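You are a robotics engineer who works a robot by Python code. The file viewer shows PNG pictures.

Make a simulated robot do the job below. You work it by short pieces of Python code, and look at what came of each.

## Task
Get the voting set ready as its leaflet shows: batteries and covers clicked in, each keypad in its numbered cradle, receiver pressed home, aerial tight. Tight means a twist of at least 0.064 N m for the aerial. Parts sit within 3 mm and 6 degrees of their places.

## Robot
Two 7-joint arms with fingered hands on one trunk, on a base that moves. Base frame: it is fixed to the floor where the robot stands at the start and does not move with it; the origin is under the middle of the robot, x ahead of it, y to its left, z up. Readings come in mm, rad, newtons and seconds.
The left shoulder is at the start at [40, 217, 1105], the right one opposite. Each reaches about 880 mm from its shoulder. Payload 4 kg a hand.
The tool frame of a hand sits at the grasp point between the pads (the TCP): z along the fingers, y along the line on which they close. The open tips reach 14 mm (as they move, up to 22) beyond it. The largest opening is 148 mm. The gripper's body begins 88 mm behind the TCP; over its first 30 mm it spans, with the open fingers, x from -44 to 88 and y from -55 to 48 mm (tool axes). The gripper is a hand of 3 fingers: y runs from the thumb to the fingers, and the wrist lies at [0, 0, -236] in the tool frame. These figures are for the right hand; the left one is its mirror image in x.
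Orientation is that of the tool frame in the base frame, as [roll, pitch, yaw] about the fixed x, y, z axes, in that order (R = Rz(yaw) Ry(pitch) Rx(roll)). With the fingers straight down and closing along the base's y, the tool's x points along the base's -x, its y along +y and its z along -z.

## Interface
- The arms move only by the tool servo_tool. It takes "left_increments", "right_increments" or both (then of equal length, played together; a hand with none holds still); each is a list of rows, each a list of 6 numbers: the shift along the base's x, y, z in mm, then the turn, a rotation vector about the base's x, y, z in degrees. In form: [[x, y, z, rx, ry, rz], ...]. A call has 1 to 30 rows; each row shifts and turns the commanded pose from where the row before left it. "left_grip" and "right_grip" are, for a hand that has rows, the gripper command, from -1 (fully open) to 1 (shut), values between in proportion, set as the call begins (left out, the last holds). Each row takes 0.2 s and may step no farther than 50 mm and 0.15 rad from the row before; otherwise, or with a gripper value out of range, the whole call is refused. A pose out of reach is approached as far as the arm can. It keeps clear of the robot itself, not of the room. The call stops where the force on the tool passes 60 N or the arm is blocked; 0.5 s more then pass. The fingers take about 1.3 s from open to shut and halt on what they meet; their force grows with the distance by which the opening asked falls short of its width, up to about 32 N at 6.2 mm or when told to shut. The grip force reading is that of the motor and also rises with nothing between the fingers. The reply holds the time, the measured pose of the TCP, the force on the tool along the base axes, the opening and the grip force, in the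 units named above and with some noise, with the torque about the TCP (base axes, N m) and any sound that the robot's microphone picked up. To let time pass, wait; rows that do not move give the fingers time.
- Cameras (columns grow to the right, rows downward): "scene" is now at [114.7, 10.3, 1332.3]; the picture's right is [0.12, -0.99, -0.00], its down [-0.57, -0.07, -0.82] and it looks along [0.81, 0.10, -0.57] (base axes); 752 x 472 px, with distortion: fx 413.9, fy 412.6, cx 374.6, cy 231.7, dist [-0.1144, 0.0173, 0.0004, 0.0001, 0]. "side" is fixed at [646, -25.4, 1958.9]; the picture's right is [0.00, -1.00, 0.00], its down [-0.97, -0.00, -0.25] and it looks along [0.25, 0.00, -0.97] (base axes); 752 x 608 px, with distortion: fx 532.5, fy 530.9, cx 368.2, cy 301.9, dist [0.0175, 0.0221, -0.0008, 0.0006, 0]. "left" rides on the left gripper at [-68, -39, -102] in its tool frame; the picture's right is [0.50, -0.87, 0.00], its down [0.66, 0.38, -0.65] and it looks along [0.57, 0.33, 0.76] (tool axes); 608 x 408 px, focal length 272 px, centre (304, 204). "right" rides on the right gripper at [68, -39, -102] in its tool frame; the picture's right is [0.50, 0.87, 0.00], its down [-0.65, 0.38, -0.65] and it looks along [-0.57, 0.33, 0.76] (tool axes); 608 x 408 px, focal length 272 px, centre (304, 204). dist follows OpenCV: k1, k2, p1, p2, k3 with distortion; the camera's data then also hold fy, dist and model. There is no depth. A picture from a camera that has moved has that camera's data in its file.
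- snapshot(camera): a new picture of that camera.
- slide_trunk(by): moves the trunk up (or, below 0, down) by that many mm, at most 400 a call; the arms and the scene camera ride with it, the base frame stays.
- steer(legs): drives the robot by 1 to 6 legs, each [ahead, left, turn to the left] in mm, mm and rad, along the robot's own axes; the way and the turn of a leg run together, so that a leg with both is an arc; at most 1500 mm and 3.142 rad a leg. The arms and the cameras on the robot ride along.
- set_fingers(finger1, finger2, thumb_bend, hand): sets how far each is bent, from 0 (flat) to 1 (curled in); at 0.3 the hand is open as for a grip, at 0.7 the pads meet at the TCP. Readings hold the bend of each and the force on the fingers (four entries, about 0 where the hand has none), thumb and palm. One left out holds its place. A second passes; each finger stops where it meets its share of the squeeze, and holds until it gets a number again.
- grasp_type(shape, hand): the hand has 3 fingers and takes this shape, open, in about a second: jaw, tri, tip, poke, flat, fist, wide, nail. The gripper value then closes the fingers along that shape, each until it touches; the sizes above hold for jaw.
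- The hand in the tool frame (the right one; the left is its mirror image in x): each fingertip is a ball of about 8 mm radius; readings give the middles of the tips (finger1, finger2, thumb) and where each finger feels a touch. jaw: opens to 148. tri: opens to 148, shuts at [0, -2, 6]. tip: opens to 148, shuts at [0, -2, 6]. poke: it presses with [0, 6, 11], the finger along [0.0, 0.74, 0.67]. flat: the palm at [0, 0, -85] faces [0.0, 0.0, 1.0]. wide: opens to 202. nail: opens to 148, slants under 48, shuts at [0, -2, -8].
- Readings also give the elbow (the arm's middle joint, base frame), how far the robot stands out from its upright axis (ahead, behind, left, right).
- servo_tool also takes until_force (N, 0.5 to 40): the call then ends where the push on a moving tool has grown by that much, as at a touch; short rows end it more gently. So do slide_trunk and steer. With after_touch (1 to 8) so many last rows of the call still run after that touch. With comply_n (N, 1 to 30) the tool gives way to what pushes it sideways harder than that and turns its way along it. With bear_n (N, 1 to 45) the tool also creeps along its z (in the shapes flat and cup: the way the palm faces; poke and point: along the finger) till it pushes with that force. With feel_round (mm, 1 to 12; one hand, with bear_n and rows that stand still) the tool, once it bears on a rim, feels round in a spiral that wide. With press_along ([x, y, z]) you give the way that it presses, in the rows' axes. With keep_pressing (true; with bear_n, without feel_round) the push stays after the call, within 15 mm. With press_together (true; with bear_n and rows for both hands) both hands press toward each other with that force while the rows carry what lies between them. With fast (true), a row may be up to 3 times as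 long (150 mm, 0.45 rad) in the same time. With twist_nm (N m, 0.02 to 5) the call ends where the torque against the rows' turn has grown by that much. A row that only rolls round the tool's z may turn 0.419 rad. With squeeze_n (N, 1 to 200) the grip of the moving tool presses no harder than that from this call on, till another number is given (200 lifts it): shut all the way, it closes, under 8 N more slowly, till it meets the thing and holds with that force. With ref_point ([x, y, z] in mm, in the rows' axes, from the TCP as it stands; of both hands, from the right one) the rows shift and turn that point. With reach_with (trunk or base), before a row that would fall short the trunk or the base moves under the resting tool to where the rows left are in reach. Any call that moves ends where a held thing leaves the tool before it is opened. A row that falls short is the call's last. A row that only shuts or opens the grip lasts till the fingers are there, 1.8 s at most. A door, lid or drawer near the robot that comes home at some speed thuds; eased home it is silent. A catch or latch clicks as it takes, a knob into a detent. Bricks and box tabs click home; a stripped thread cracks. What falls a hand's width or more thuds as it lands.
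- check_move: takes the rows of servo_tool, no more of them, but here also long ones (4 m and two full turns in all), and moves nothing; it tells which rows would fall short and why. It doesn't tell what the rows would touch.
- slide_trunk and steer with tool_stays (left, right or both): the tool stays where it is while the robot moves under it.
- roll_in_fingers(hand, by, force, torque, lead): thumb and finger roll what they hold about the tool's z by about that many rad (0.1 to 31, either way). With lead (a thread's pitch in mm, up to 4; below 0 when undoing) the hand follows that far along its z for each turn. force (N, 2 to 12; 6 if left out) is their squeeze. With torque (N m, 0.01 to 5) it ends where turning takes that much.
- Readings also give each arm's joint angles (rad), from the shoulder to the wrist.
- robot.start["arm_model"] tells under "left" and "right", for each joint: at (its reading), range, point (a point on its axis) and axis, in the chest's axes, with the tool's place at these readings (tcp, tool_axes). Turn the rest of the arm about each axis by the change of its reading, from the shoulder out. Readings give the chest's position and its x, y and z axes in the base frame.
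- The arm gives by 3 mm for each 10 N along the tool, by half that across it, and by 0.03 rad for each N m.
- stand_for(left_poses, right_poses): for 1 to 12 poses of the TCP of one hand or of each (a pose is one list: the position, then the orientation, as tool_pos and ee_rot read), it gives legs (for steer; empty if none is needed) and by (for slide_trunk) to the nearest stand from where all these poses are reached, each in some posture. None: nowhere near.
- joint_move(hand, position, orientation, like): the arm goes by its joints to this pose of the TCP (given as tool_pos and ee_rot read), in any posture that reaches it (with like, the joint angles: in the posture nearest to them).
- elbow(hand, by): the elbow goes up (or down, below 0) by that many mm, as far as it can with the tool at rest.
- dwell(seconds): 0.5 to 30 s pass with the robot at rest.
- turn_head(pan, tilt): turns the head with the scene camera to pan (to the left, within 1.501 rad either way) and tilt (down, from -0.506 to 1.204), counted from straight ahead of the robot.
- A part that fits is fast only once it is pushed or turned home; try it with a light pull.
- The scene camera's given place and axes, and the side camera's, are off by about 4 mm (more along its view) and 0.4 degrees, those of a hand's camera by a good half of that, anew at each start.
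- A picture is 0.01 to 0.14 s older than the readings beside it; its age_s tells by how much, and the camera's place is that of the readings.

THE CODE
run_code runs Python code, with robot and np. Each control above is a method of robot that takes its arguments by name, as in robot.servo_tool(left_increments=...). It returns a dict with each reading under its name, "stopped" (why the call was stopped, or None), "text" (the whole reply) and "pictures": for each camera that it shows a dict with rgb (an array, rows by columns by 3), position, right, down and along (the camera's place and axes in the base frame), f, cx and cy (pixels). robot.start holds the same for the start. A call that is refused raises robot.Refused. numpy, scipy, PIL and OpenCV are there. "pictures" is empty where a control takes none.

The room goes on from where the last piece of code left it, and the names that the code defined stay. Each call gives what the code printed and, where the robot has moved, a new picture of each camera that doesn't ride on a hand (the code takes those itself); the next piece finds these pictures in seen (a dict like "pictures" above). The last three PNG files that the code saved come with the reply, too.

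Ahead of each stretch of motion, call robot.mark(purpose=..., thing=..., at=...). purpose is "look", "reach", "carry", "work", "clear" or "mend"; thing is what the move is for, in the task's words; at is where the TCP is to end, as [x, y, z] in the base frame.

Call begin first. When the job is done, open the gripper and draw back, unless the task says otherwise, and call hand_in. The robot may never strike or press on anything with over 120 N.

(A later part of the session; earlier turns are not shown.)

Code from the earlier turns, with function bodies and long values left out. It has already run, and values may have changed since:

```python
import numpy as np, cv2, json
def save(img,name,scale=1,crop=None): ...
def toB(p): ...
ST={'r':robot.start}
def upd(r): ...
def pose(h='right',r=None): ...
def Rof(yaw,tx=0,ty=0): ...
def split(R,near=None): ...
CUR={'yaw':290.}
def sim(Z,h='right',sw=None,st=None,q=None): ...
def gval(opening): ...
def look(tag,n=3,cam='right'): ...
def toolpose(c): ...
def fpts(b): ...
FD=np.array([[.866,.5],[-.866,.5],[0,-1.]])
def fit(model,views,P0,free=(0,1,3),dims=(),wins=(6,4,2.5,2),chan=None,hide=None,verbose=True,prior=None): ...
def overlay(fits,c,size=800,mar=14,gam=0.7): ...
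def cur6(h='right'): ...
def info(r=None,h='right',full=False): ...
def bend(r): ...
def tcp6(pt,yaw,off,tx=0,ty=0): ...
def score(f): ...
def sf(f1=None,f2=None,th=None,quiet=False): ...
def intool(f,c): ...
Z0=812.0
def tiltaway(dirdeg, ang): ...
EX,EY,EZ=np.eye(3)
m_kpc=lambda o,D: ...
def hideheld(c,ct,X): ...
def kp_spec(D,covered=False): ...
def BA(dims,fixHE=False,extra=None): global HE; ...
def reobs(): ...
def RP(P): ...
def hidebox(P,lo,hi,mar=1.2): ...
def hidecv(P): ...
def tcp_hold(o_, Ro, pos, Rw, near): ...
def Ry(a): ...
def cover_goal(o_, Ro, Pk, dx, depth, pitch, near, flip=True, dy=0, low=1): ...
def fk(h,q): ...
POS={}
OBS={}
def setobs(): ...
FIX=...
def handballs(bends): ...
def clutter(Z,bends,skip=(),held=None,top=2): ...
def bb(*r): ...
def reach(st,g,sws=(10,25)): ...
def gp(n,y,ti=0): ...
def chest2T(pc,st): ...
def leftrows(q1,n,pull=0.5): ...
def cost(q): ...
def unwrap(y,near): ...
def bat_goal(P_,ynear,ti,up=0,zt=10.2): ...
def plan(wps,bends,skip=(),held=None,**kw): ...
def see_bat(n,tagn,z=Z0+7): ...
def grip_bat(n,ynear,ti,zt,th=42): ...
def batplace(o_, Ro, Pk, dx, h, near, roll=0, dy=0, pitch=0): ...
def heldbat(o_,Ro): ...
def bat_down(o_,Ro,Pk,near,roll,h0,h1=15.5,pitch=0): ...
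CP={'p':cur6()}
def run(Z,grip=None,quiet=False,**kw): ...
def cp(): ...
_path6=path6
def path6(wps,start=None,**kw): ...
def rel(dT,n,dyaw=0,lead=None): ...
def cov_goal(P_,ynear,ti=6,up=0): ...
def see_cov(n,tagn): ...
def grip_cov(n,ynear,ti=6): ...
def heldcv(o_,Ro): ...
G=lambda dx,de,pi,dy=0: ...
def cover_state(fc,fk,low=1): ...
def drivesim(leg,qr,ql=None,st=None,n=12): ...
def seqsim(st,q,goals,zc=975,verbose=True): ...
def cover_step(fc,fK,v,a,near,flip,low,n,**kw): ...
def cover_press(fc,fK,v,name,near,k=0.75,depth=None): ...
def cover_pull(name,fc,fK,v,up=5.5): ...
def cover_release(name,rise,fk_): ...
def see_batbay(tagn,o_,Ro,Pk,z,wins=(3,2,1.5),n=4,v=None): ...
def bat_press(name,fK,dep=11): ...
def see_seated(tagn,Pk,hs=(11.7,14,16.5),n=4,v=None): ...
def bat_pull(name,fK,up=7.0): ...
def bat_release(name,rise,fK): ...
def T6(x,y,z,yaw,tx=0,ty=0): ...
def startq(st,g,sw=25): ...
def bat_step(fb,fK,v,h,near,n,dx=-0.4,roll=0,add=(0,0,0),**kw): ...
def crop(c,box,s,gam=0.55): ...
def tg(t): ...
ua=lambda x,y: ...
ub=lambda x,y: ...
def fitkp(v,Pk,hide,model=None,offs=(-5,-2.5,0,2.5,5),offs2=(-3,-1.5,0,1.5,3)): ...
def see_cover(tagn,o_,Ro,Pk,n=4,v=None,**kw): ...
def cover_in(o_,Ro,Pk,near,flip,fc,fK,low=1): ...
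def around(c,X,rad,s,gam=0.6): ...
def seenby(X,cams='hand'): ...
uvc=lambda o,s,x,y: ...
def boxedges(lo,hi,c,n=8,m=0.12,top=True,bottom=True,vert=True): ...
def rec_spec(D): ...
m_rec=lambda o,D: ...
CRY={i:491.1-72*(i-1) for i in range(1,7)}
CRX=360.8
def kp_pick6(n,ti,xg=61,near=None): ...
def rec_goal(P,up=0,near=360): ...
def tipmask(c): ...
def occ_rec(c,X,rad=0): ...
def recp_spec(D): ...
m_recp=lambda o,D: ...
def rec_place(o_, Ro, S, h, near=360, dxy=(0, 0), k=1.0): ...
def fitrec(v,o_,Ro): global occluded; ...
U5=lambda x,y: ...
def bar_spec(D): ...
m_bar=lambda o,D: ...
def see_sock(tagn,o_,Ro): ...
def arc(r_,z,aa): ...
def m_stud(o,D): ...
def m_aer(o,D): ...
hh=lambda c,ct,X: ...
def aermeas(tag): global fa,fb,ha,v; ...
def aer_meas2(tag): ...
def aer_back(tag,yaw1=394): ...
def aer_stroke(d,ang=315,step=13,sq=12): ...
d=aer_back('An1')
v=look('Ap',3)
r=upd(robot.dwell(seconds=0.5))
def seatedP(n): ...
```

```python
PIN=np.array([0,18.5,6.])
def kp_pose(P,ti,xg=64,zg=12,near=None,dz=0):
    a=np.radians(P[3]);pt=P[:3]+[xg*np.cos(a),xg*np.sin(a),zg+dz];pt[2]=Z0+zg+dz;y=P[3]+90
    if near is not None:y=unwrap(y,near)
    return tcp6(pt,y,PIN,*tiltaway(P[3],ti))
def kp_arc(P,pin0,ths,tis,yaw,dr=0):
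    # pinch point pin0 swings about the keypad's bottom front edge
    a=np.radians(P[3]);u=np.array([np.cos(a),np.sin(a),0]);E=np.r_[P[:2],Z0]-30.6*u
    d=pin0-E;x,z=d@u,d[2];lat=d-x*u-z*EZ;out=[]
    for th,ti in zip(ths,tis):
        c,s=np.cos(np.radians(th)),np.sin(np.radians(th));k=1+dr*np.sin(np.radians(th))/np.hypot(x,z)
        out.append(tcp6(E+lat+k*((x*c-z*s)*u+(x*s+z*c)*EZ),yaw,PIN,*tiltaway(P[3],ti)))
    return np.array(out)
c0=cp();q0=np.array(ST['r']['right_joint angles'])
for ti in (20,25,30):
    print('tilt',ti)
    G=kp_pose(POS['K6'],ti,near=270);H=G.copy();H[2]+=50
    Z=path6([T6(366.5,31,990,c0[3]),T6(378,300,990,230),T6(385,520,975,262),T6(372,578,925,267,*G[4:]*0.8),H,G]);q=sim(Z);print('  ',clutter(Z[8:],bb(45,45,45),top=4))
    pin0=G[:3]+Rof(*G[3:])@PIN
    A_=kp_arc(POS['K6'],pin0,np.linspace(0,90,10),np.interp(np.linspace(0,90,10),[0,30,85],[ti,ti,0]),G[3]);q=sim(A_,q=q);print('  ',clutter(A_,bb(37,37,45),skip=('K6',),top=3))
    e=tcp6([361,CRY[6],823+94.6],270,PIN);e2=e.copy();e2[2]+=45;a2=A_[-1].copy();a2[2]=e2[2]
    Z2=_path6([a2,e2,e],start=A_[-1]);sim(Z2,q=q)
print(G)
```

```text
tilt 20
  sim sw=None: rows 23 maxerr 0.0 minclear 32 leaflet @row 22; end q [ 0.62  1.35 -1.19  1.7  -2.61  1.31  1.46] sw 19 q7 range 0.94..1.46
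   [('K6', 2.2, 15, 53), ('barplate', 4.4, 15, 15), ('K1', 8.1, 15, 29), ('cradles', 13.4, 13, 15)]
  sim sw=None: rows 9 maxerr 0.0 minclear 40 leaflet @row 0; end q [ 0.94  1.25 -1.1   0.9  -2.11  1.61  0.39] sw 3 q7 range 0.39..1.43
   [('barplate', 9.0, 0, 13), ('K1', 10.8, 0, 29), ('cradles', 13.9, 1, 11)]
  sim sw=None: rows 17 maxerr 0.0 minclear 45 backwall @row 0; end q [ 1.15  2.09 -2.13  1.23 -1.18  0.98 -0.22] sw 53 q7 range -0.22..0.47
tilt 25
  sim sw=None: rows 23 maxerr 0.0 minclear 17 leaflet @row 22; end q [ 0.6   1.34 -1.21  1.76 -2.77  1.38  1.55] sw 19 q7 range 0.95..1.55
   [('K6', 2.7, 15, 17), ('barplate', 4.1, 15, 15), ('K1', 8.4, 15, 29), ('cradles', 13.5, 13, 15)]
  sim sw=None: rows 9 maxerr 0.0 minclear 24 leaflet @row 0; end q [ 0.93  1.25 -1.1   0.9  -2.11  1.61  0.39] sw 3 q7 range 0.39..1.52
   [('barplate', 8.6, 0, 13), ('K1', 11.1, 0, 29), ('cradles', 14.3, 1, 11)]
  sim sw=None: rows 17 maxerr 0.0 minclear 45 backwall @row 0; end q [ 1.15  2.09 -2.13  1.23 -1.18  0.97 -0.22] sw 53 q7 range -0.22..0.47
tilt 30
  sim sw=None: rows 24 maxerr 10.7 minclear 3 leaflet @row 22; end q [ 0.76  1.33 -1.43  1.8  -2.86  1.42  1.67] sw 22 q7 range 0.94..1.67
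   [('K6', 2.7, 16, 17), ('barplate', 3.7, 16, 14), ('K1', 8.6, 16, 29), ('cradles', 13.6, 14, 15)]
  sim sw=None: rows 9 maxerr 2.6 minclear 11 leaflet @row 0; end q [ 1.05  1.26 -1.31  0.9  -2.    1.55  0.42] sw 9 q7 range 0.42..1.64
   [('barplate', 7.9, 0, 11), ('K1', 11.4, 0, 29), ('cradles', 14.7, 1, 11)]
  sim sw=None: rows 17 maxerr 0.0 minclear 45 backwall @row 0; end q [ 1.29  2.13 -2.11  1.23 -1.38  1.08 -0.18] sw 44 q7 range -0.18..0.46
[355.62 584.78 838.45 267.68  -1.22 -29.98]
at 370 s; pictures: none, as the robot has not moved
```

```python
robot.mark(purpose='clear',thing='aerial',at=toB(np.array([366.8,31.3,985])).tolist())
c6=cur6();CP['p']=np.r_[(c6[:3]+pose()[0])/2,c6[3:]];c0=cp()
G=kp_pose(POS['K6'],15,near=270);H=G.copy();H[2]+=50
Za=np.vstack([c0[None],[T6(366.2,31.0,903.5,c0[3])],path6([T6(367,31.4,982,c0[3])],start=T6(366.2,31.0,903.5,c0[3]),v=30)[1:]])
print(np.round(Za,1));print(clutter(Za,bb(22,22,22),top=3))
r=run(Za,grip=gval(28),squeeze_n=20)
v=look('Adone',3);save(crop(v,(150,0,450,320),2.5,0.7),'a.png')
Z=plan([T6(369,60,992,c0[3]+6),T6(380,300,990,228),T6(385,520,955,262,*G[4:]*0.4),H],bb(45,45,45))
```

```text
[[365.4  30.7 903.3 162.6   0.1   0.3]
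 [366.2  31.  903.5 162.6   0.    0. ]
 [366.2  31.  905.6 162.6   0.    0. ]
 [366.3  31.1 917.9 162.6   0.    0. ]
 [366.6  31.2 942.7 162.6   0.    0. ]
 [366.9  31.3 967.6 162.6   0.    0. ]
 [367.   31.4 979.9 162.6   0.    0. ]
 [367.   31.4 982.  162.6   0.    0. ]]
[('aerial', 2.7, 0, 35), ('receiver', 6.7, 0, 15), ('socket', 35.4, 0, 17)]
t 372.5 stop None | [368.12  30.96 981.7  162.78   0.07  -0.14] | F [ 0.   -0.54 -0.1 ] M [ 0.03  0.01 -0.01] w 29.3 gf 0.1
   ff [0.1, 0.1, 0.0, 0.0, 0.0, 0.0] tips [[18.7, 10.7, 6.4], [-19.4, 11.8, 5.6], [0.1, -21.7, 5.5]] | q7 1.24 sw 47 clear (86, 'leaflet')
   miss [ 1.12 -0.44 -0.3   0.21  0.07 -0.14] | tcp reading miss [ 1.19 -0.92  0.1 ]
  sim sw=None: rows 19 maxerr 0.0 minclear 55 leaflet @row 3; end q [ 0.72  1.43 -1.19  1.72 -2.44  1.37  1.31] sw 16 q7 range 1.11..1.31
  clutter [('aerial', 20.5, 2, 53), ('cradles', 24.8, 18, 17), ('K6', 31.3, 18, 17)]
  check: every row is in reach
at 372 s; pictures: scene, side, a.png
```

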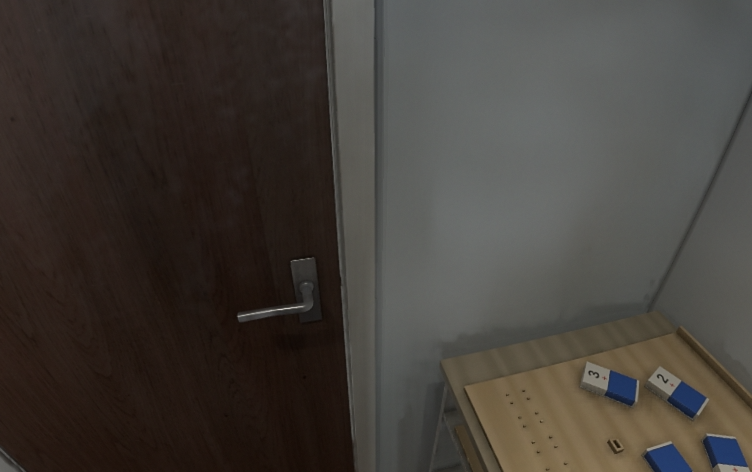

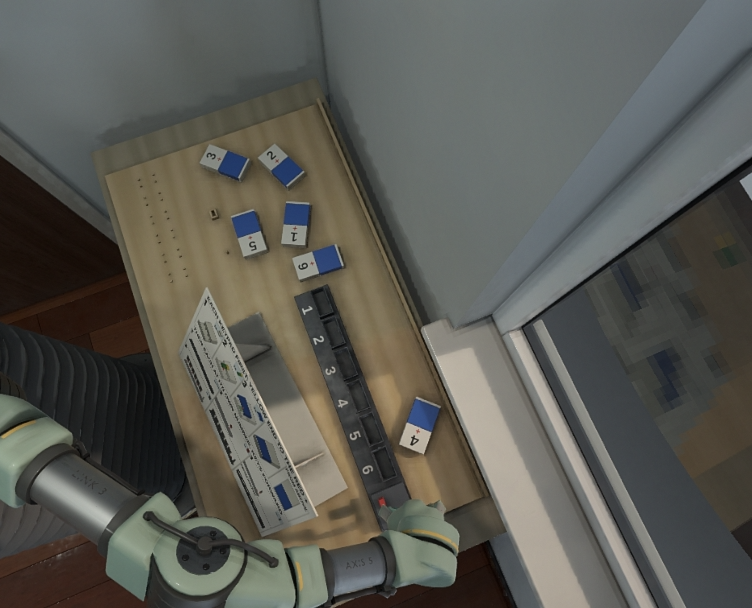

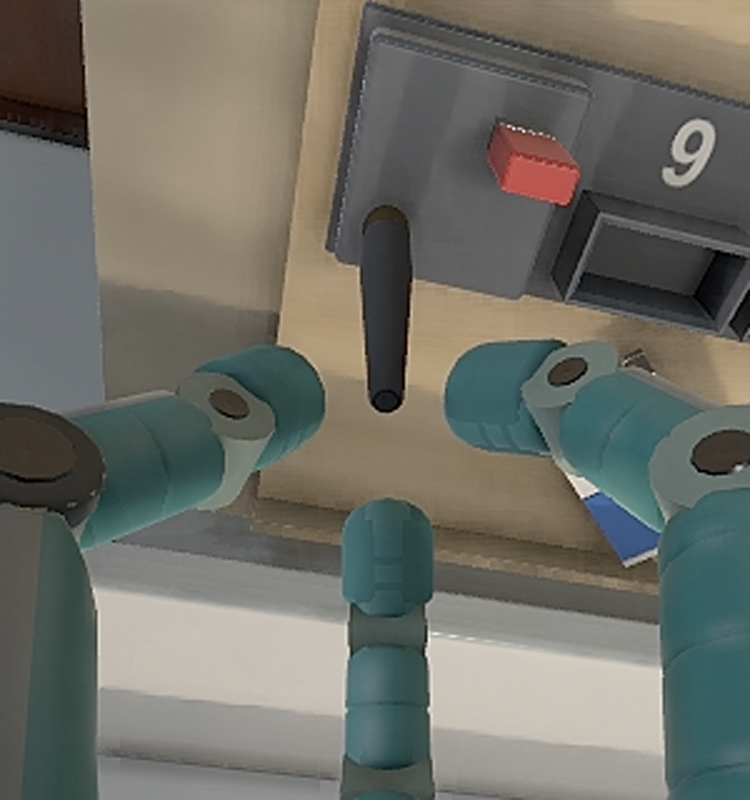

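```python
robot.mark(purpose='reach',thing='keypad 6',at=toB(G[:3]).tolist())
r=run(Z,grip=gval(74))
sf(th=84)
v=look('P6a',4);save(crop(v,(0,0,608,408),1.6,0.7),'a.png')
fk_=fitkp(v,POS['K6'],None,model=m_kpc);save(overlay(fk_,v),'b.png')
```

```text
t 377.3 stop None | [359.9  585.22 882.97 268.21  -0.53 -14.82] | F [-0.39  0.37  0.4 ] M [ 0.02 -0.03  0.02] w 73.6 gf 0.0
   ff [0.0, 0.1, 0.0, 0.0, 0.0, 0.0] tips [[39.6, 21.6, 6.0], [-39.4, 22.1, 6.5], [-0.5, -45.1, 6.1]] | q7 1.31 sw 17 clear (71, 'leaflet')
   miss [ 0.99  0.57 -1.62  0.53  0.07  0.16] | tcp reading miss [ 1.98 -0.25 -0.98]
t 378.6 stop None | [359.93 584.96 882.94 268.19  -0.56 -14.81] | F [ 0.26 -0.43  1.3 ] M [0.   0.   0.02] w 84.4 gf 0.1
   ff [0.0, 0.0, 0.0, 0.0, 0.1, 0.0] tips [[39.6, 21.6, 6.0], [-39.4, 22.1, 6.5], [-0.5, -68.7, 8.5]] | q7 1.31 sw 17 clear (71, 'leaflet')
   >> ['right_mean force: [0.0, -0.12, -0.15]']
  kp [(119, [404.7, 584.0, 812.3, 177.4]), (87, [400.5, 584.5, 811.9, 177.6]), (87, [400.5, 584.5, 811.9, 177.6])]
at 379 s; pictures: scene, side, a.png, b.png
```

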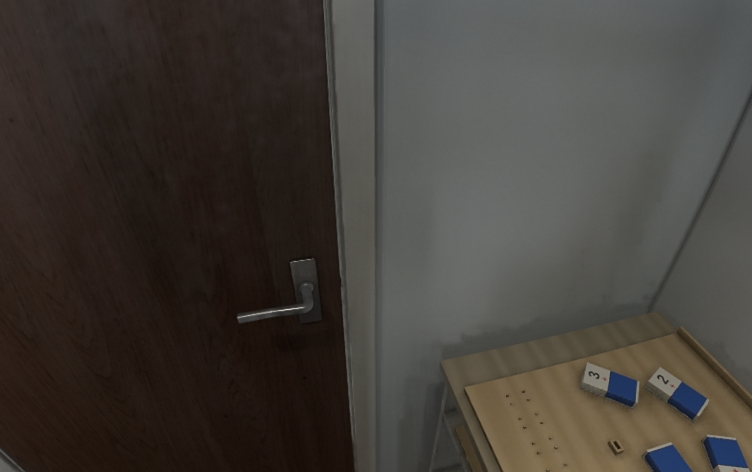

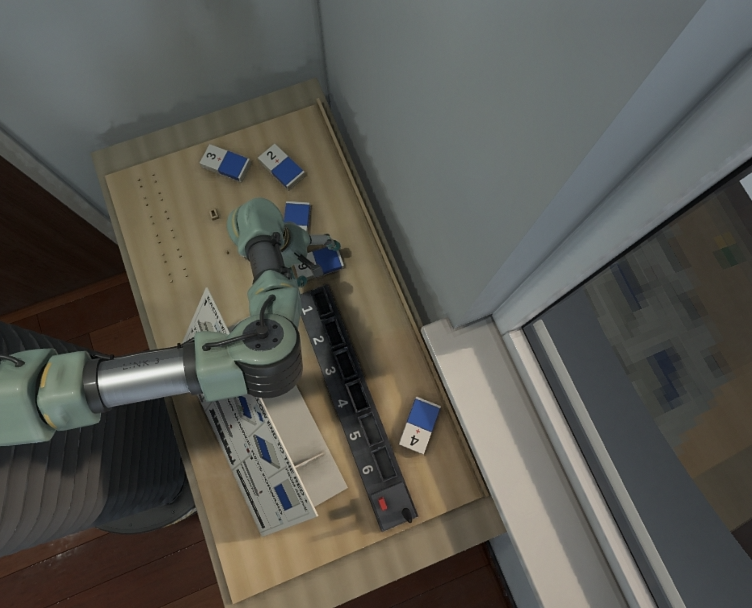

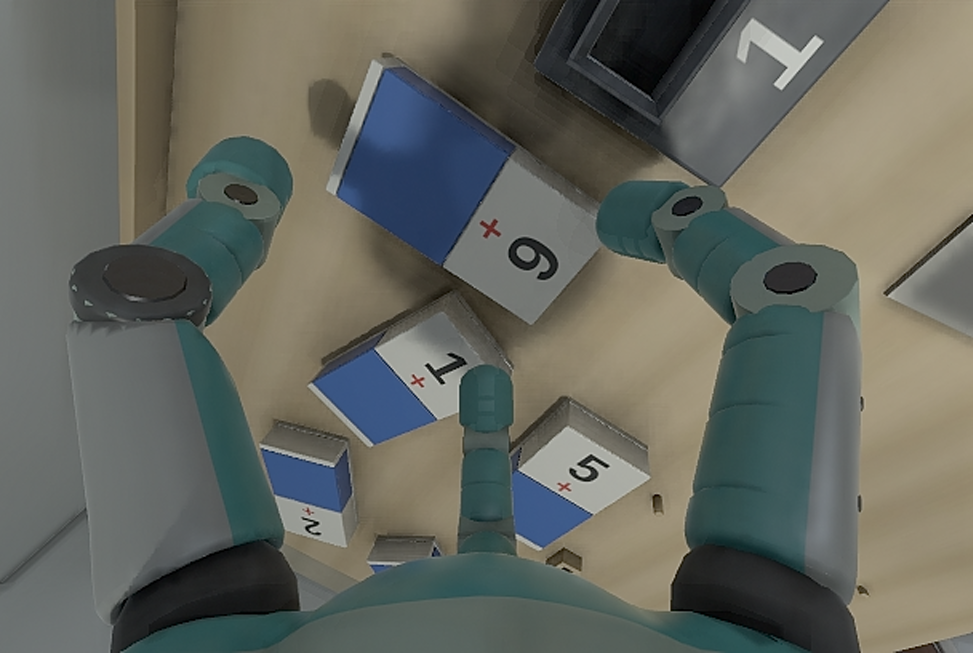

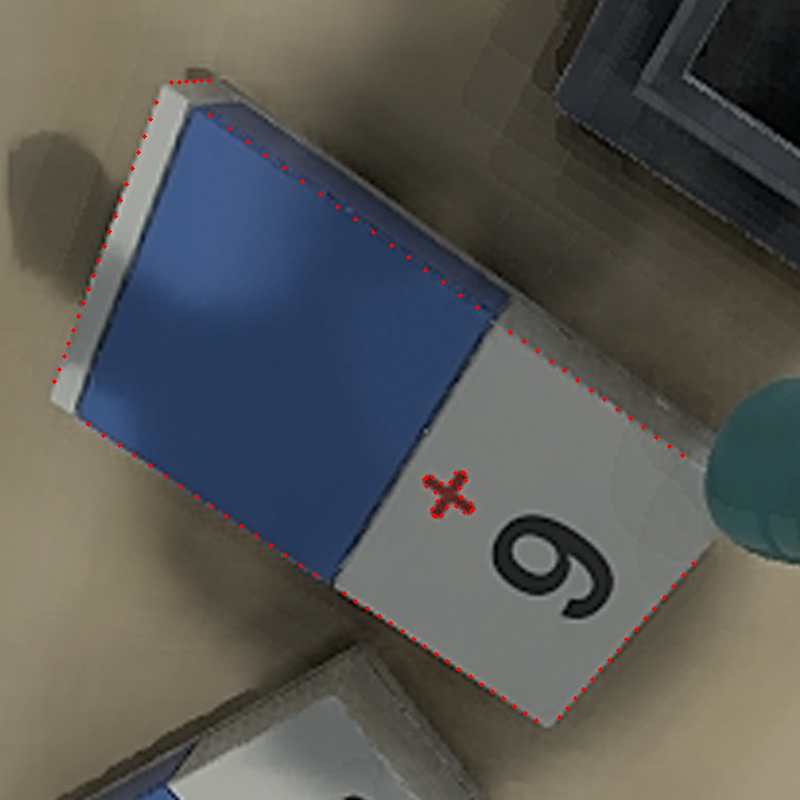

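```python
POS['K6']=np.r_[fk_['P'][:2],Z0,fk_['P'][3],0,0];setobs()
G=kp_pose(POS['K6'],15,near=270);m=G.copy();m[2]+=14
Z=path6([m],v=16);print(clutter(np.vstack([Z,G]),bb(45,45,80),top=4))
r=run(Z,squeeze_n=32)
v=look('P6b',4)
fk_=fitkp(v,POS['K6'],None,model=m_kpc,offs=(-2.5,0,2.5),offs2=(-1.5,0,1.5));save(overlay(fk_,v),'b.png');print(intool(fk_,v)[0])
```

```text
[('K6', 2.7, 6, 17), ('barplate', 6.2, 6, 15), ('K1', 7.1, 6, 29), ('cradles', 15.7, 4, 13)]
t 380.0 stop None | [356.58 585.17 850.5  267.59  -0.79 -15.16] | F [-0.09 -0.5   0.6 ] M [ 0.03  0.01 -0.01] w 100.9 gf 0.1
   ff [0.0, 0.1, 0.0, 0.0, 0.0, 0.0] tips [[39.6, 21.6, 6.0], [-39.4, 22.1, 6.5], [0.5, -87.4, 3.7]] | q7 1.38 sw 19 clear (53, 'leaflet')
   miss [-0.49 -1.02  1.91  0.19 -0.11 -0.17] | tcp reading miss [ 0.25 -0.49  0.32]
  kp [(126, [405.1, 582.5, 813.8, 177.6]), (85, [401.1, 583.0, 813.3, 177.5]), (85, [401.1, 583.0, 813.3, 177.5])]
[  0.48 -37.29  48.13]
at 380 s; pictures: scene, side, b.png
```

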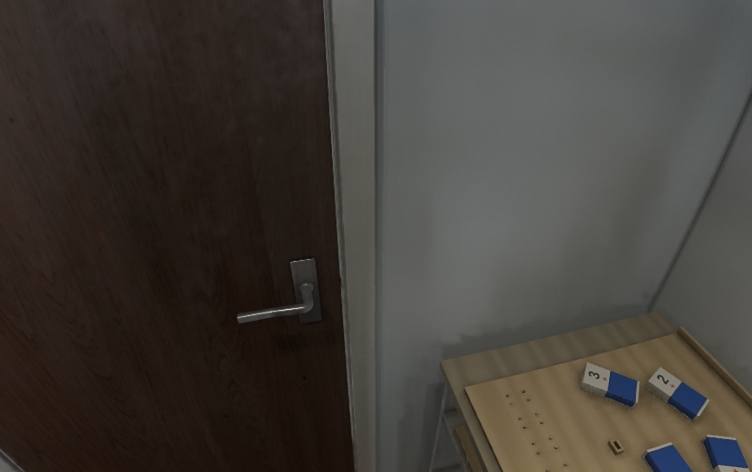

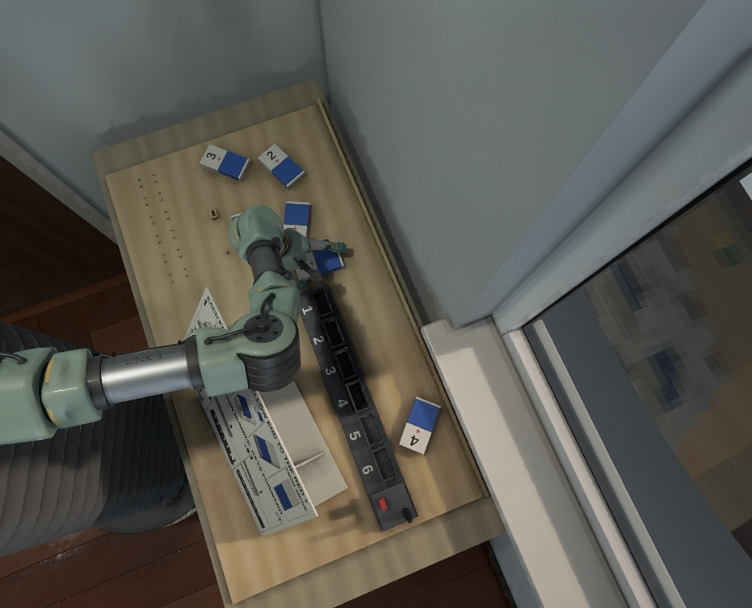

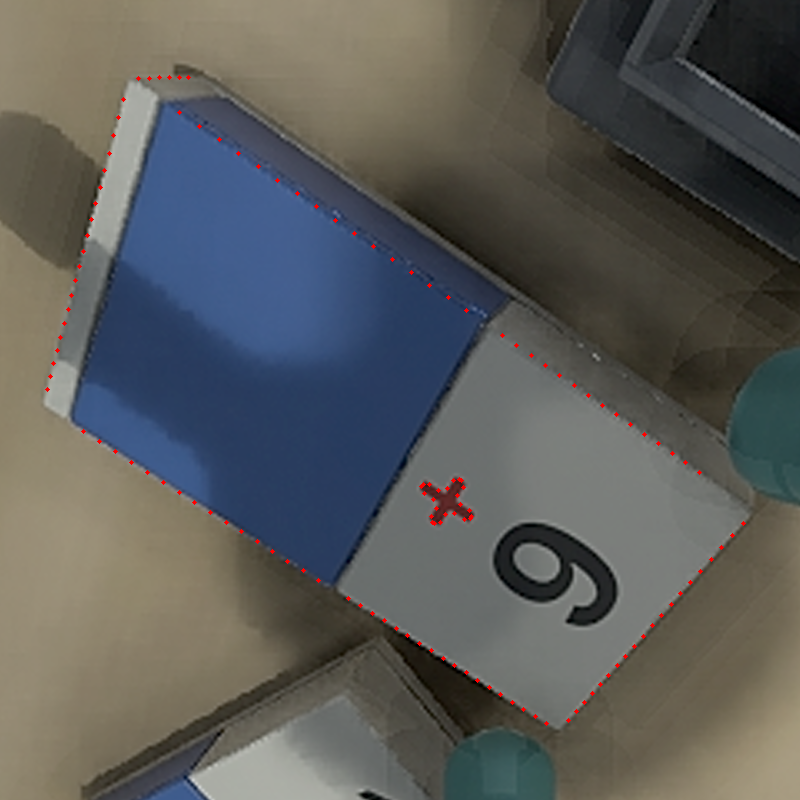

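```python
def to_pinch(f,v,xg=63.5,zg=11.5):
    p,R=toolpose(v);tgt=f['P'][:3]+RP(f['P'])@[xg,0,zg];return tgt-(p+R@PIN)
d=to_pinch(fk_,v);print(d)
c6=cur6();d=d+0.5*(c6[:3]-cp()[:3]);print(d)
r=run(rel(d,3),squeeze_n=5)
v=look('P6c',4);fk_=fitkp(v,POS['K6'],None,model=m_kpc,offs=(-2.5,0,2.5),offs2=(-1.5,0,1.5));print('to pinch',to_pinch(fk_,v))
```

```text
[  1.35  -0.64 -14.56]
[  1.12  -1.02 -13.8 ]
t 380.9 stop None | [359.32 584.62 835.1  267.72  -0.84 -15.17] | F [ 0.47 -0.18 -0.4 ] M [-0.01  0.02  0.  ] w 102.0 gf 0.0
   ff [0.1, 0.1, 0.0, 0.0, 0.1, 0.0] tips [[39.6, 21.6, 6.0], [-39.4, 22.1, 6.5], [0.3, -88.3, 4.2]] | q7 1.39 sw 20 clear (48, 'leaflet')
   miss [ 1.17 -0.28 -0.08  0.24 -0.12 -0.12] | tcp reading miss [ 1.09 -0.07 -1.18]
  kp [(134, [405.8, 583.3, 812.8, 177.7]), (91, [401.5, 583.5, 812.7, 177.8]), (91, [401.5, 583.5, 812.7, 177.8])]
to pinch [-0.67  0.54 -0.19]
at 381 s; pictures: scene, side
```

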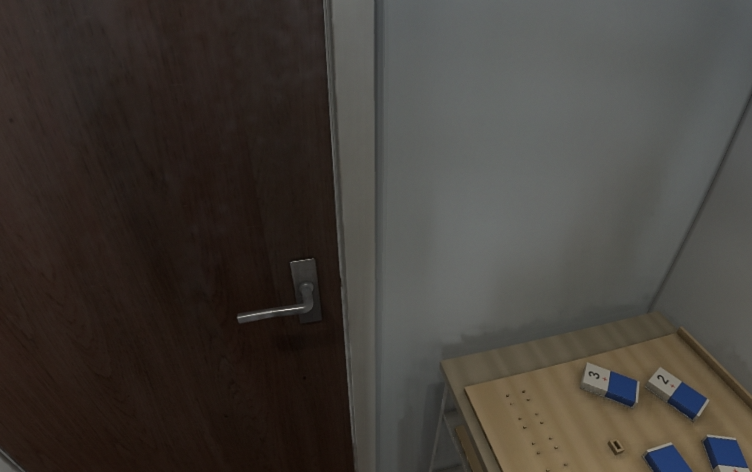

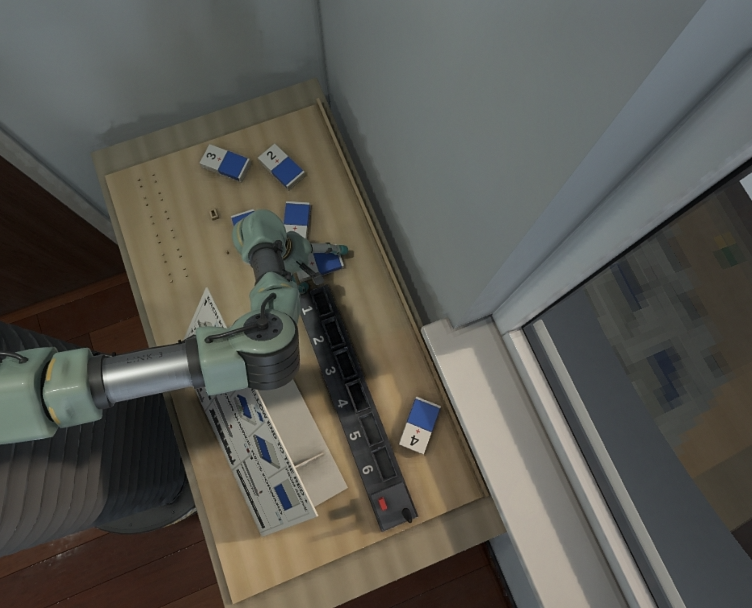

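```python
r=sf(24,24)
v=look('P6g',4);save(crop(v,(0,0,608,408),1.6,0.7),'a.png')
fk_=fitkp(v,POS['K6'],None,model=m_kpc,offs=(-5,-2.5,0,2.5),offs2=(-1.5,0,1.5));save(overlay(fk_,v),'b.png')
def touches(f,v,r=None):
    r=r or ST['r'];o_,Ro=intool(f,v)
    T=[t for t in r.get('right_touch',[]) if t is not None]
    print('  touch in kp',[np.round(Ro.T@(np.array(t)-o_),1).tolist() for t in T],'tips in kp',[np.round(Ro.T@(np.array(t)-o_),1).tolist() for t in r['right_fingertips'][:2]])
touches(fk_,v)
```

```text
t 382.2 stop None | [359.51 584.45 835.2  267.73  -0.84 -15.2 ] | F [ 0.47 -0.18 -0.6 ] M [-0.   -0.01  0.01] w 97.6 gf 0.9
   ff [1.1, 0.9, 0.0, 0.0, 0.0, 0.0] tips [[33.8, 19.3, 6.4], [-34.1, 18.9, 6.5], [0.3, -88.3, 4.2]] | q7 1.39 sw 20 clear (48, 'leaflet')
   >> ['right_mean force: [-0.19, 0.0, 0.0]', 'right_touch: [[26.7, 19.4, 6.5], [-26.9, 19.5, 6.8], -]']
  kp [(125, [406.9, 582.6, 812.8, 177.9]), (87, [402.8, 583.0, 812.4, 177.9]), (87, [402.8, 583.0, 812.4, 177.9])]
  touch in kp [[64.5, 26.5, 11.2], [64.3, -27.1, 10.6]] tips in kp [[64.5, 33.6, 11.3], [63.8, -34.3, 11.0]]
at 382 s; pictures: scene, side, a.png, b.png
```

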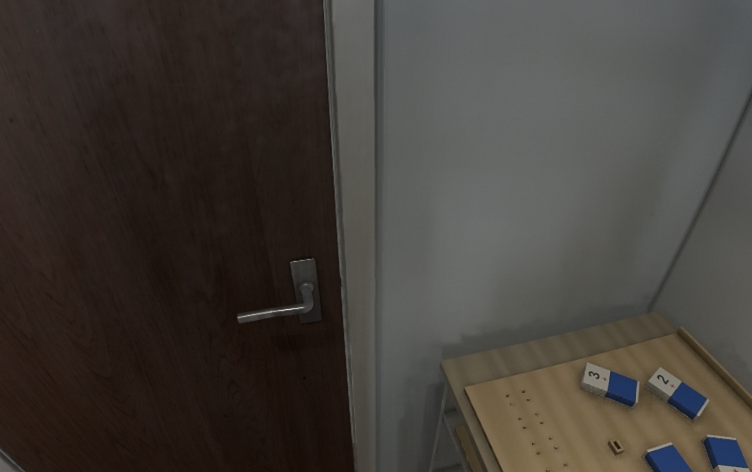

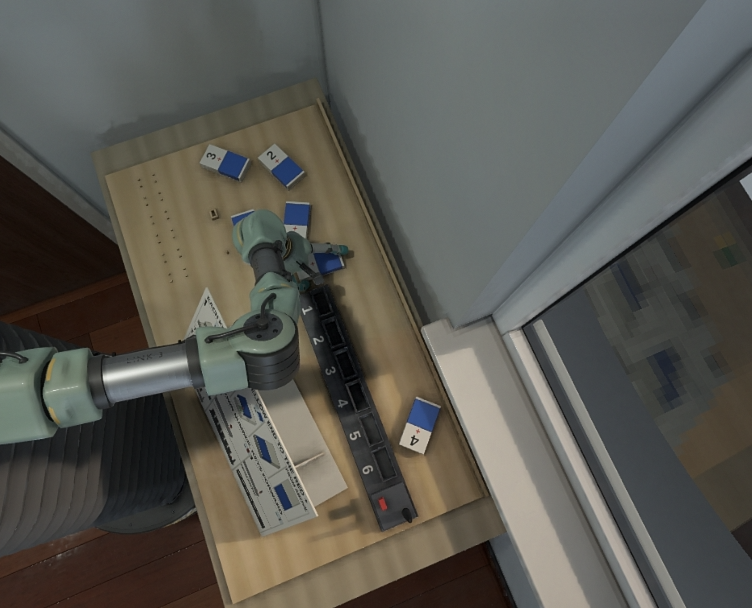

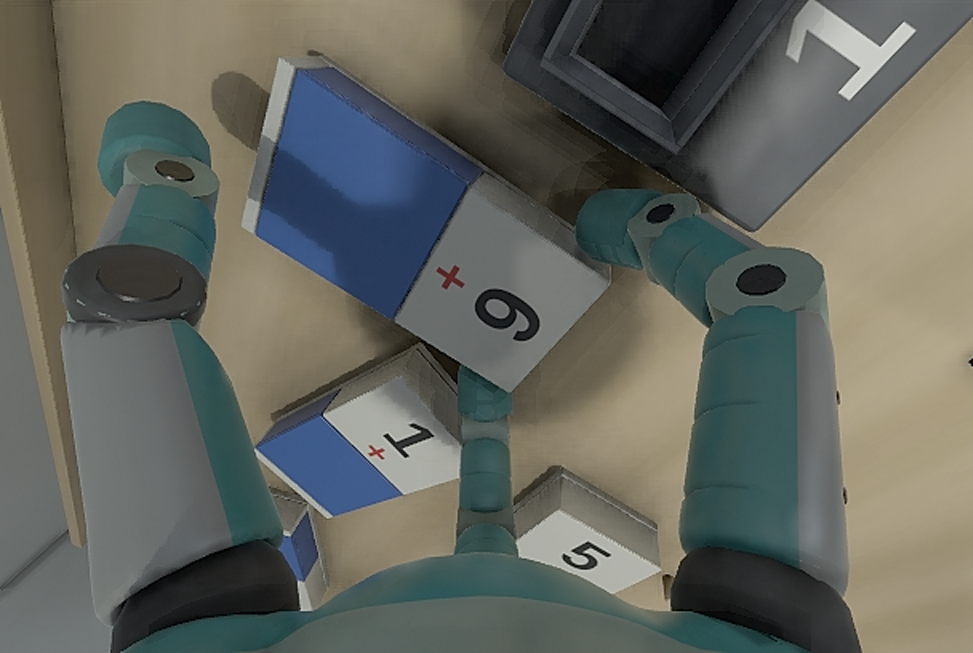

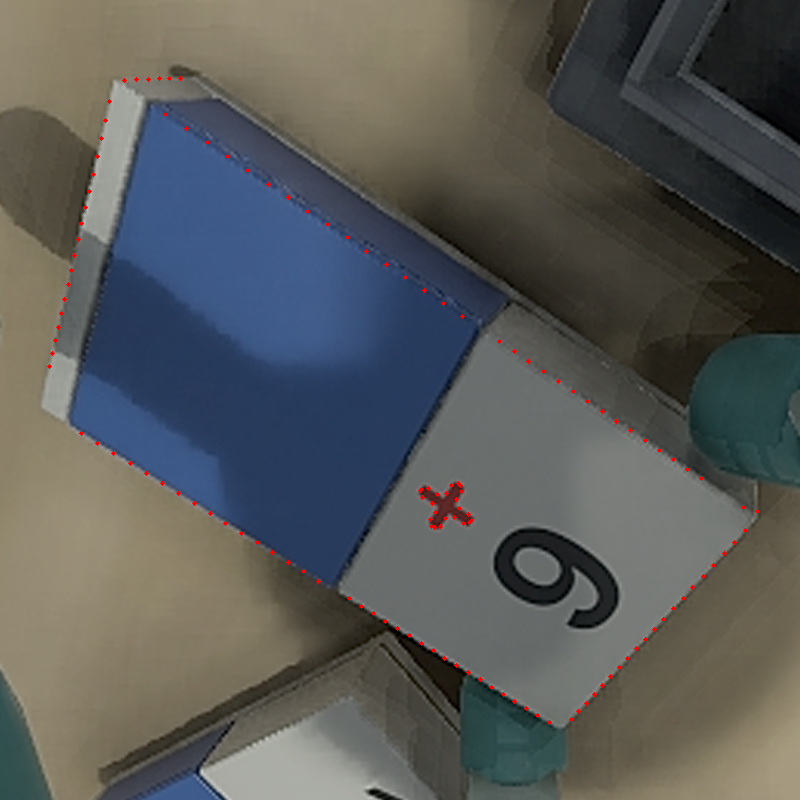

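```python
robot.mark(purpose='carry',thing='keypad 6',at=toB(np.array([379.5,131,928.])).tolist())
PK=np.r_[fk_['P'][:2],Z0,fk_['P'][3],0,0];c0=cp();pin0=c0[:3]+Rof(*c0[3:])@PIN
ths=np.array([0,2,6,12,19,26,32,35]);Z=kp_arc(PK,pin0,ths,[15]*len(ths),c0[3]);Z[0]=c0;print(np.round(Z,1))
r=run(Z)
def kp_hang(tag,th0,PIN_=None,xg=64,ths=None,show=True):
    # fit the keypad hanging from the pinch; th0 = guessed angle of its length from the table
    v=look(tag,4);p,R=toolpose(v);r=ST['r'];T=np.array(r['right_fingertips'][:2]);pin=p+R@T.mean(0);y=split(R,CUR['yaw'])[0]-90;res=[]
    for th in (ths if ths is not None else th0+np.arange(-12,13,2.)):
        P=np.array([0,0,0,y,0,-th]);P[:3]=pin-RP(P)@[xg,0,11]
        try:f=fit(m_kpc,[v],P,free=(0,1,2,3,4,5),wins=(4,2.5,1.5),verbose=False);res.append((score(f),f))
        except Exception as e:pass
    res.sort(key=lambda t:-t[0]);f=res[0][1];Rk=RP(f['P'])
    print('  hang',[(round(s),round(-x['P'][5],1)) for s,x in res[:5]],'P',f['P'],'length axis',Rk[:,0],'bottom centre',f['P'][:3]+Rk@[-30.6,0,11.25]);touches(f,v)
    if show:save(crop(v,(0,0,608,408),1.6,0.7),'a.png');save(overlay(f,v),'b.png')
    return f,v
fk_,v=kp_hang('P6h',35)
```

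```text
[[358.5 584.8 835.  267.6  -0.8 -15.1]
 [359.1 584.8 838.2 267.6  -0.5 -15. ]
 [360.4 584.7 844.8 267.6  -0.5 -15. ]
 [363.2 584.6 854.5 267.6  -0.5 -15. ]
 [367.8 584.5 865.3 267.6  -0.5 -15. ]
 [373.6 584.3 875.5 267.6  -0.5 -15. ]
 [379.6 584.  883.5 267.6  -0.5 -15. ]
 [382.9 583.9 887.4 267.6  -0.5 -15. ]]
t 384.0 stop None | [384.51 582.85 887.26 267.6   -0.4  -15.2 ] | F [-0.13  0.48  0.  ] M [-0.02 -0.   -0.01] w 97.6 gf 1.5
   ff [1.3, 1.3, 0.1, 0.1, 0.1, 0.0] tips [[33.8, 19.3, 6.4], [-34.2, 19.6, 6.4], [0.3, -88.3, 4.2]] | q7 1.24 sw 17 clear (85, 'leaflet')
   >> ['right_touch: [[26.8, 19.0, 7.0], [-26.4, 20.0, 6.9], -]']
   miss [ 1.64 -1.08 -0.1   0.04  0.15 -0.21] | tcp reading miss [ 0.51 -0.86  0.05]
  hang [(115, np.float64(34.4)), (115, np.float64(34.4)), (113, np.float64(34.5)), (109, np.float64(36.5)), (109, np.float64(36.5))] P [414.25 581.37 829.98 177.96   0.11 -34.4 ] length axis [-0.82  0.03  0.56] bottom centre [445.84 580.27 821.98]
  touch in kp [[64.0, 26.3, 11.2], [64.6, -26.9, 11.0]] tips in kp [[64.6, 33.3, 11.3], [64.7, -34.7, 11.7]]
at 384 s; pictures: scene, side, a.png, b.png
```

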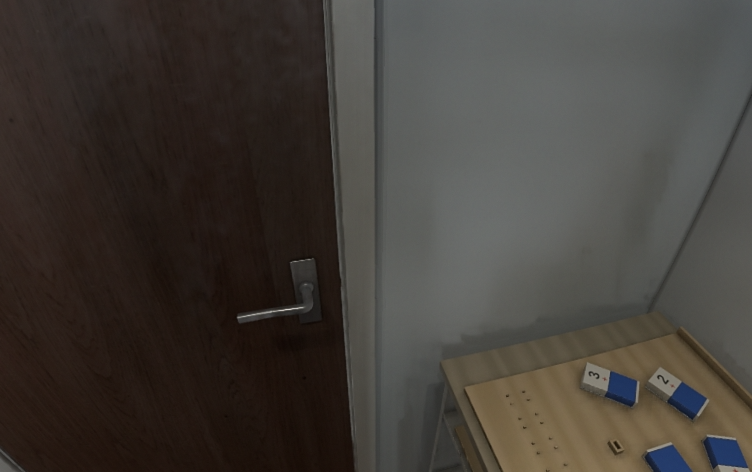

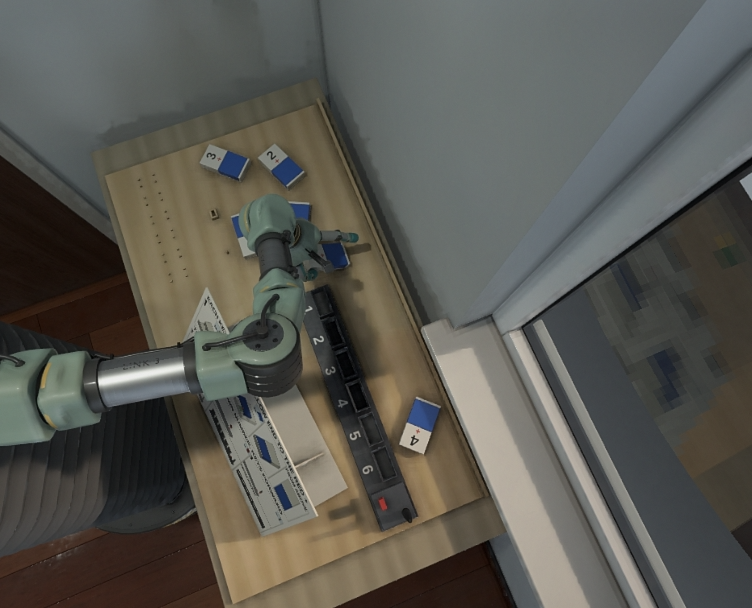

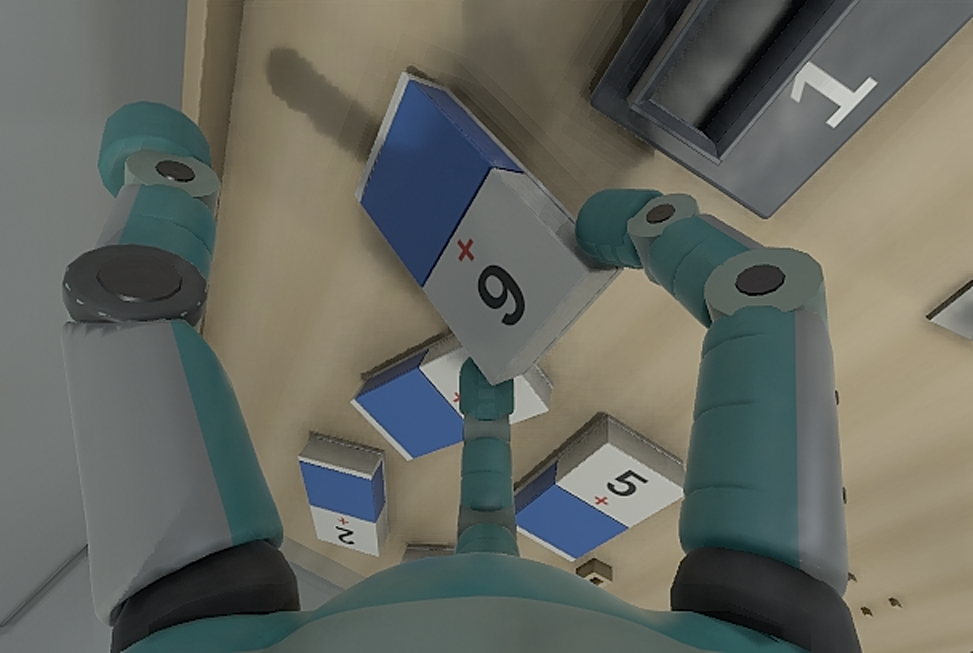

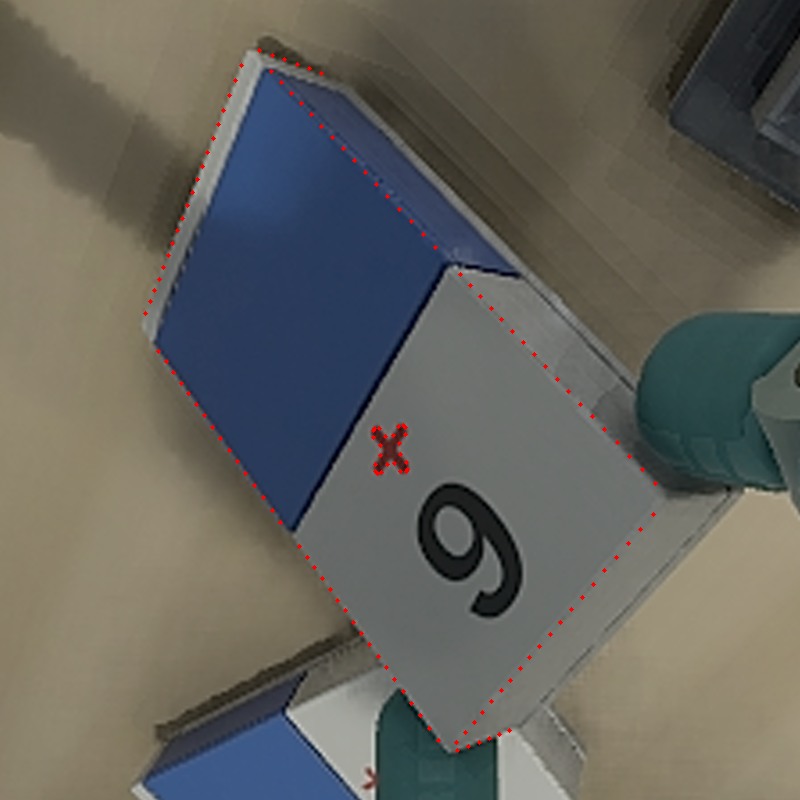

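```python
ths=np.array([35,38,44,52,60,68,76,83,88,90]);tis=np.interp(ths,[45,90],[15,0])
Z=kp_arc(PK,pin0,ths,tis,c0[3],dr=0.3);Z[0]=cp();print(np.round(Z[[0,1,-1]],1));sim(Z)
r=run(Z)
fk_,v=kp_hang('P6i',82)
```

```text
[[383.2 583.6 887.3 267.6  -0.5 -15.1]
 [386.2 583.8 891.1 267.6  -0.5 -15. ]
 [468.3 580.8 913.6 267.6  -0.   -0. ]]
  sim sw=None: rows 9 maxerr 0.0 minclear 45 backwall @row 8; end q [ 0.95  1.26 -1.15  0.9  -2.08  1.59  0.4 ] sw 5 q7 range 0.40..1.22
t 386.2 stop None | [468.78 581.63 914.64 267.58   0.41   0.06] | F [ 0.19 -0.07 -0.2 ] M [0.01 0.01 0.01] w 97.6 gf 1.2
   ff [1.2, 1.3, 0.1, 0.0, 0.1, 0.1] tips [[33.8, 19.3, 6.4], [-34.2, 19.6, 6.4], [0.3, -88.3, 4.2]] | q7 0.41 sw 5 clear (44, 'backwall')
   >> ['right_touch: [[27.1, 19.2, 7.0], [-26.7, 20.1, 6.6], -]']
   miss [0.43 0.8  1.05 0.03 0.41 0.06] | tcp reading miss [0.47 0.61 0.11]
  hang [(118, np.float64(88.6)), (118, np.float64(88.6)), (98, np.float64(88.9)), (91, np.float64(85.9)), (74, np.float64(86.0))] P [439.66 582.52 843.49 181.45  -3.47 -88.63] length axis [-0.02 -0.    1.  ] bottom centre [451.63 582.14 813.17]
  touch in kp [[63.8, 26.7, 11.3], [64.5, -27.1, 10.7]] tips in kp [[64.3, 33.4, 11.1], [64.7, -34.6, 11.3]]
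at 386 s; pictures: scene, side, a.png, b.png
```

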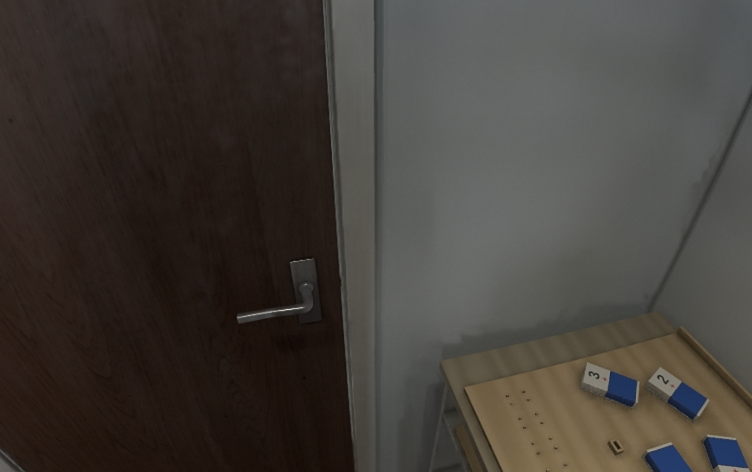

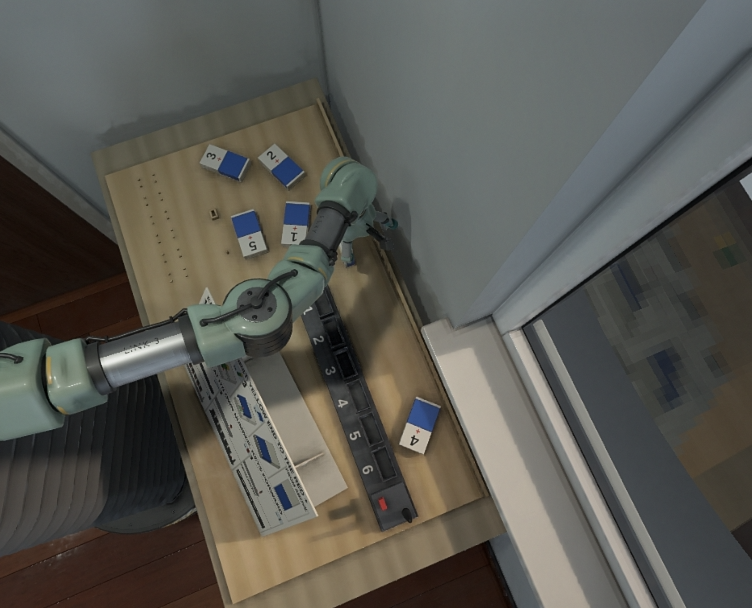

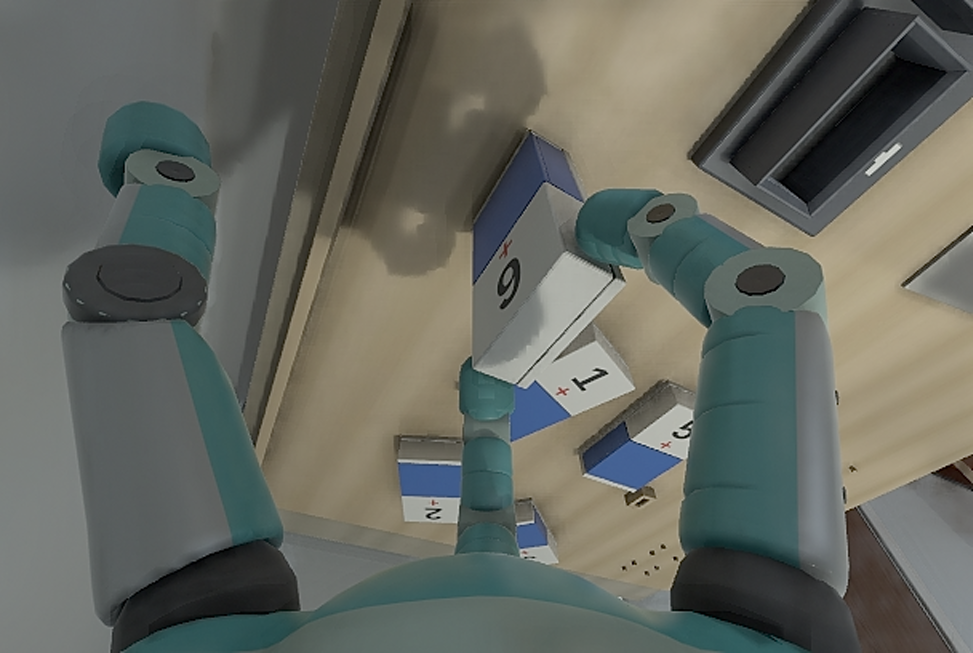

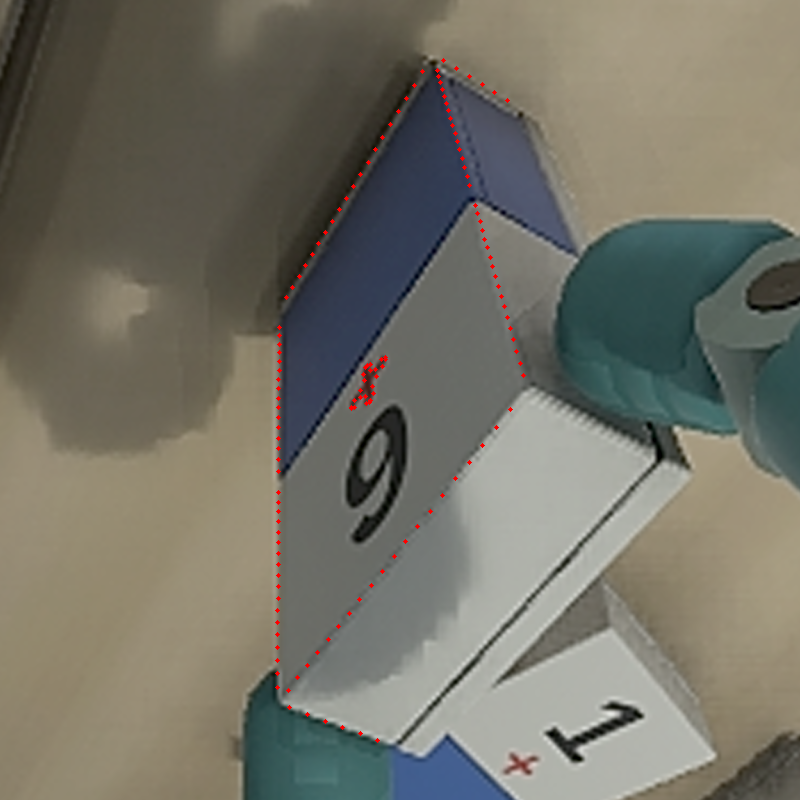

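```python
c0=cp();OK_,RK_=intool(fk_,v);print(OK_,RK_)
Z=path6([T6(c0[0]-2,c0[1],c0[2]+8,c0[3]),T6(450,572,945,268.5)],v=14);print(clutter(Z,bb(39,39,88),skip=('K6',),top=3))
r=run(Z)
fk_,v=kp_hang('P6j',88,ths=np.arange(80,97,2.))
```

```text
[ 0.84 29.03 71.19] [[-0.01  1.   -0.01]
 [ 0.03 -0.01 -1.  ]
 [-1.   -0.01 -0.03]]
[('backwall', 8.2, 0, 53), ('lip', 60.8, 0, 53), ('cradles', 84.8, 0, 17)]
t 387.7 stop None | [450.29 572.34 945.4  268.56   0.19  -0.19] | F [ 0.48 -0.41 -0.9 ] M [ 0.02 -0.08  0.  ] w 97.6 gf 1.3
   ff [1.4, 1.3, 0.1, 0.0, 0.0, 0.0] tips [[33.8, 19.3, 6.4], [-34.2, 19.6, 6.4], [0.3, -88.3, 4.2]] | q7 0.48 sw 5 clear (62, 'backwall')
   >> ['right_touch: [[26.5, 18.6, 6.4], [-27.1, 20.3, 7.4], -]']
   miss [ 0.29  0.34  0.4   0.06  0.19 -0.19] | tcp reading miss [0.98 0.45 1.2 ]
  hang [(112, np.float64(85.6)), (111, np.float64(85.7)), (111, np.float64(85.7)), (109, np.float64(85.6)), (93, np.float64(83.5))] P [423.97 574.01 872.37 185.05  -6.85 -85.64] length axis [-0.08 -0.01  1.  ] bottom centre [437.5  573.86 842.71]
  touch in kp [[65.9, 26.8, 12.9], [64.8, -26.7, 10.8]] tips in kp [[66.0, 34.1, 12.3], [65.7, -33.9, 11.6]]
at 388 s; pictures: scene, side, a.png, b.png
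```

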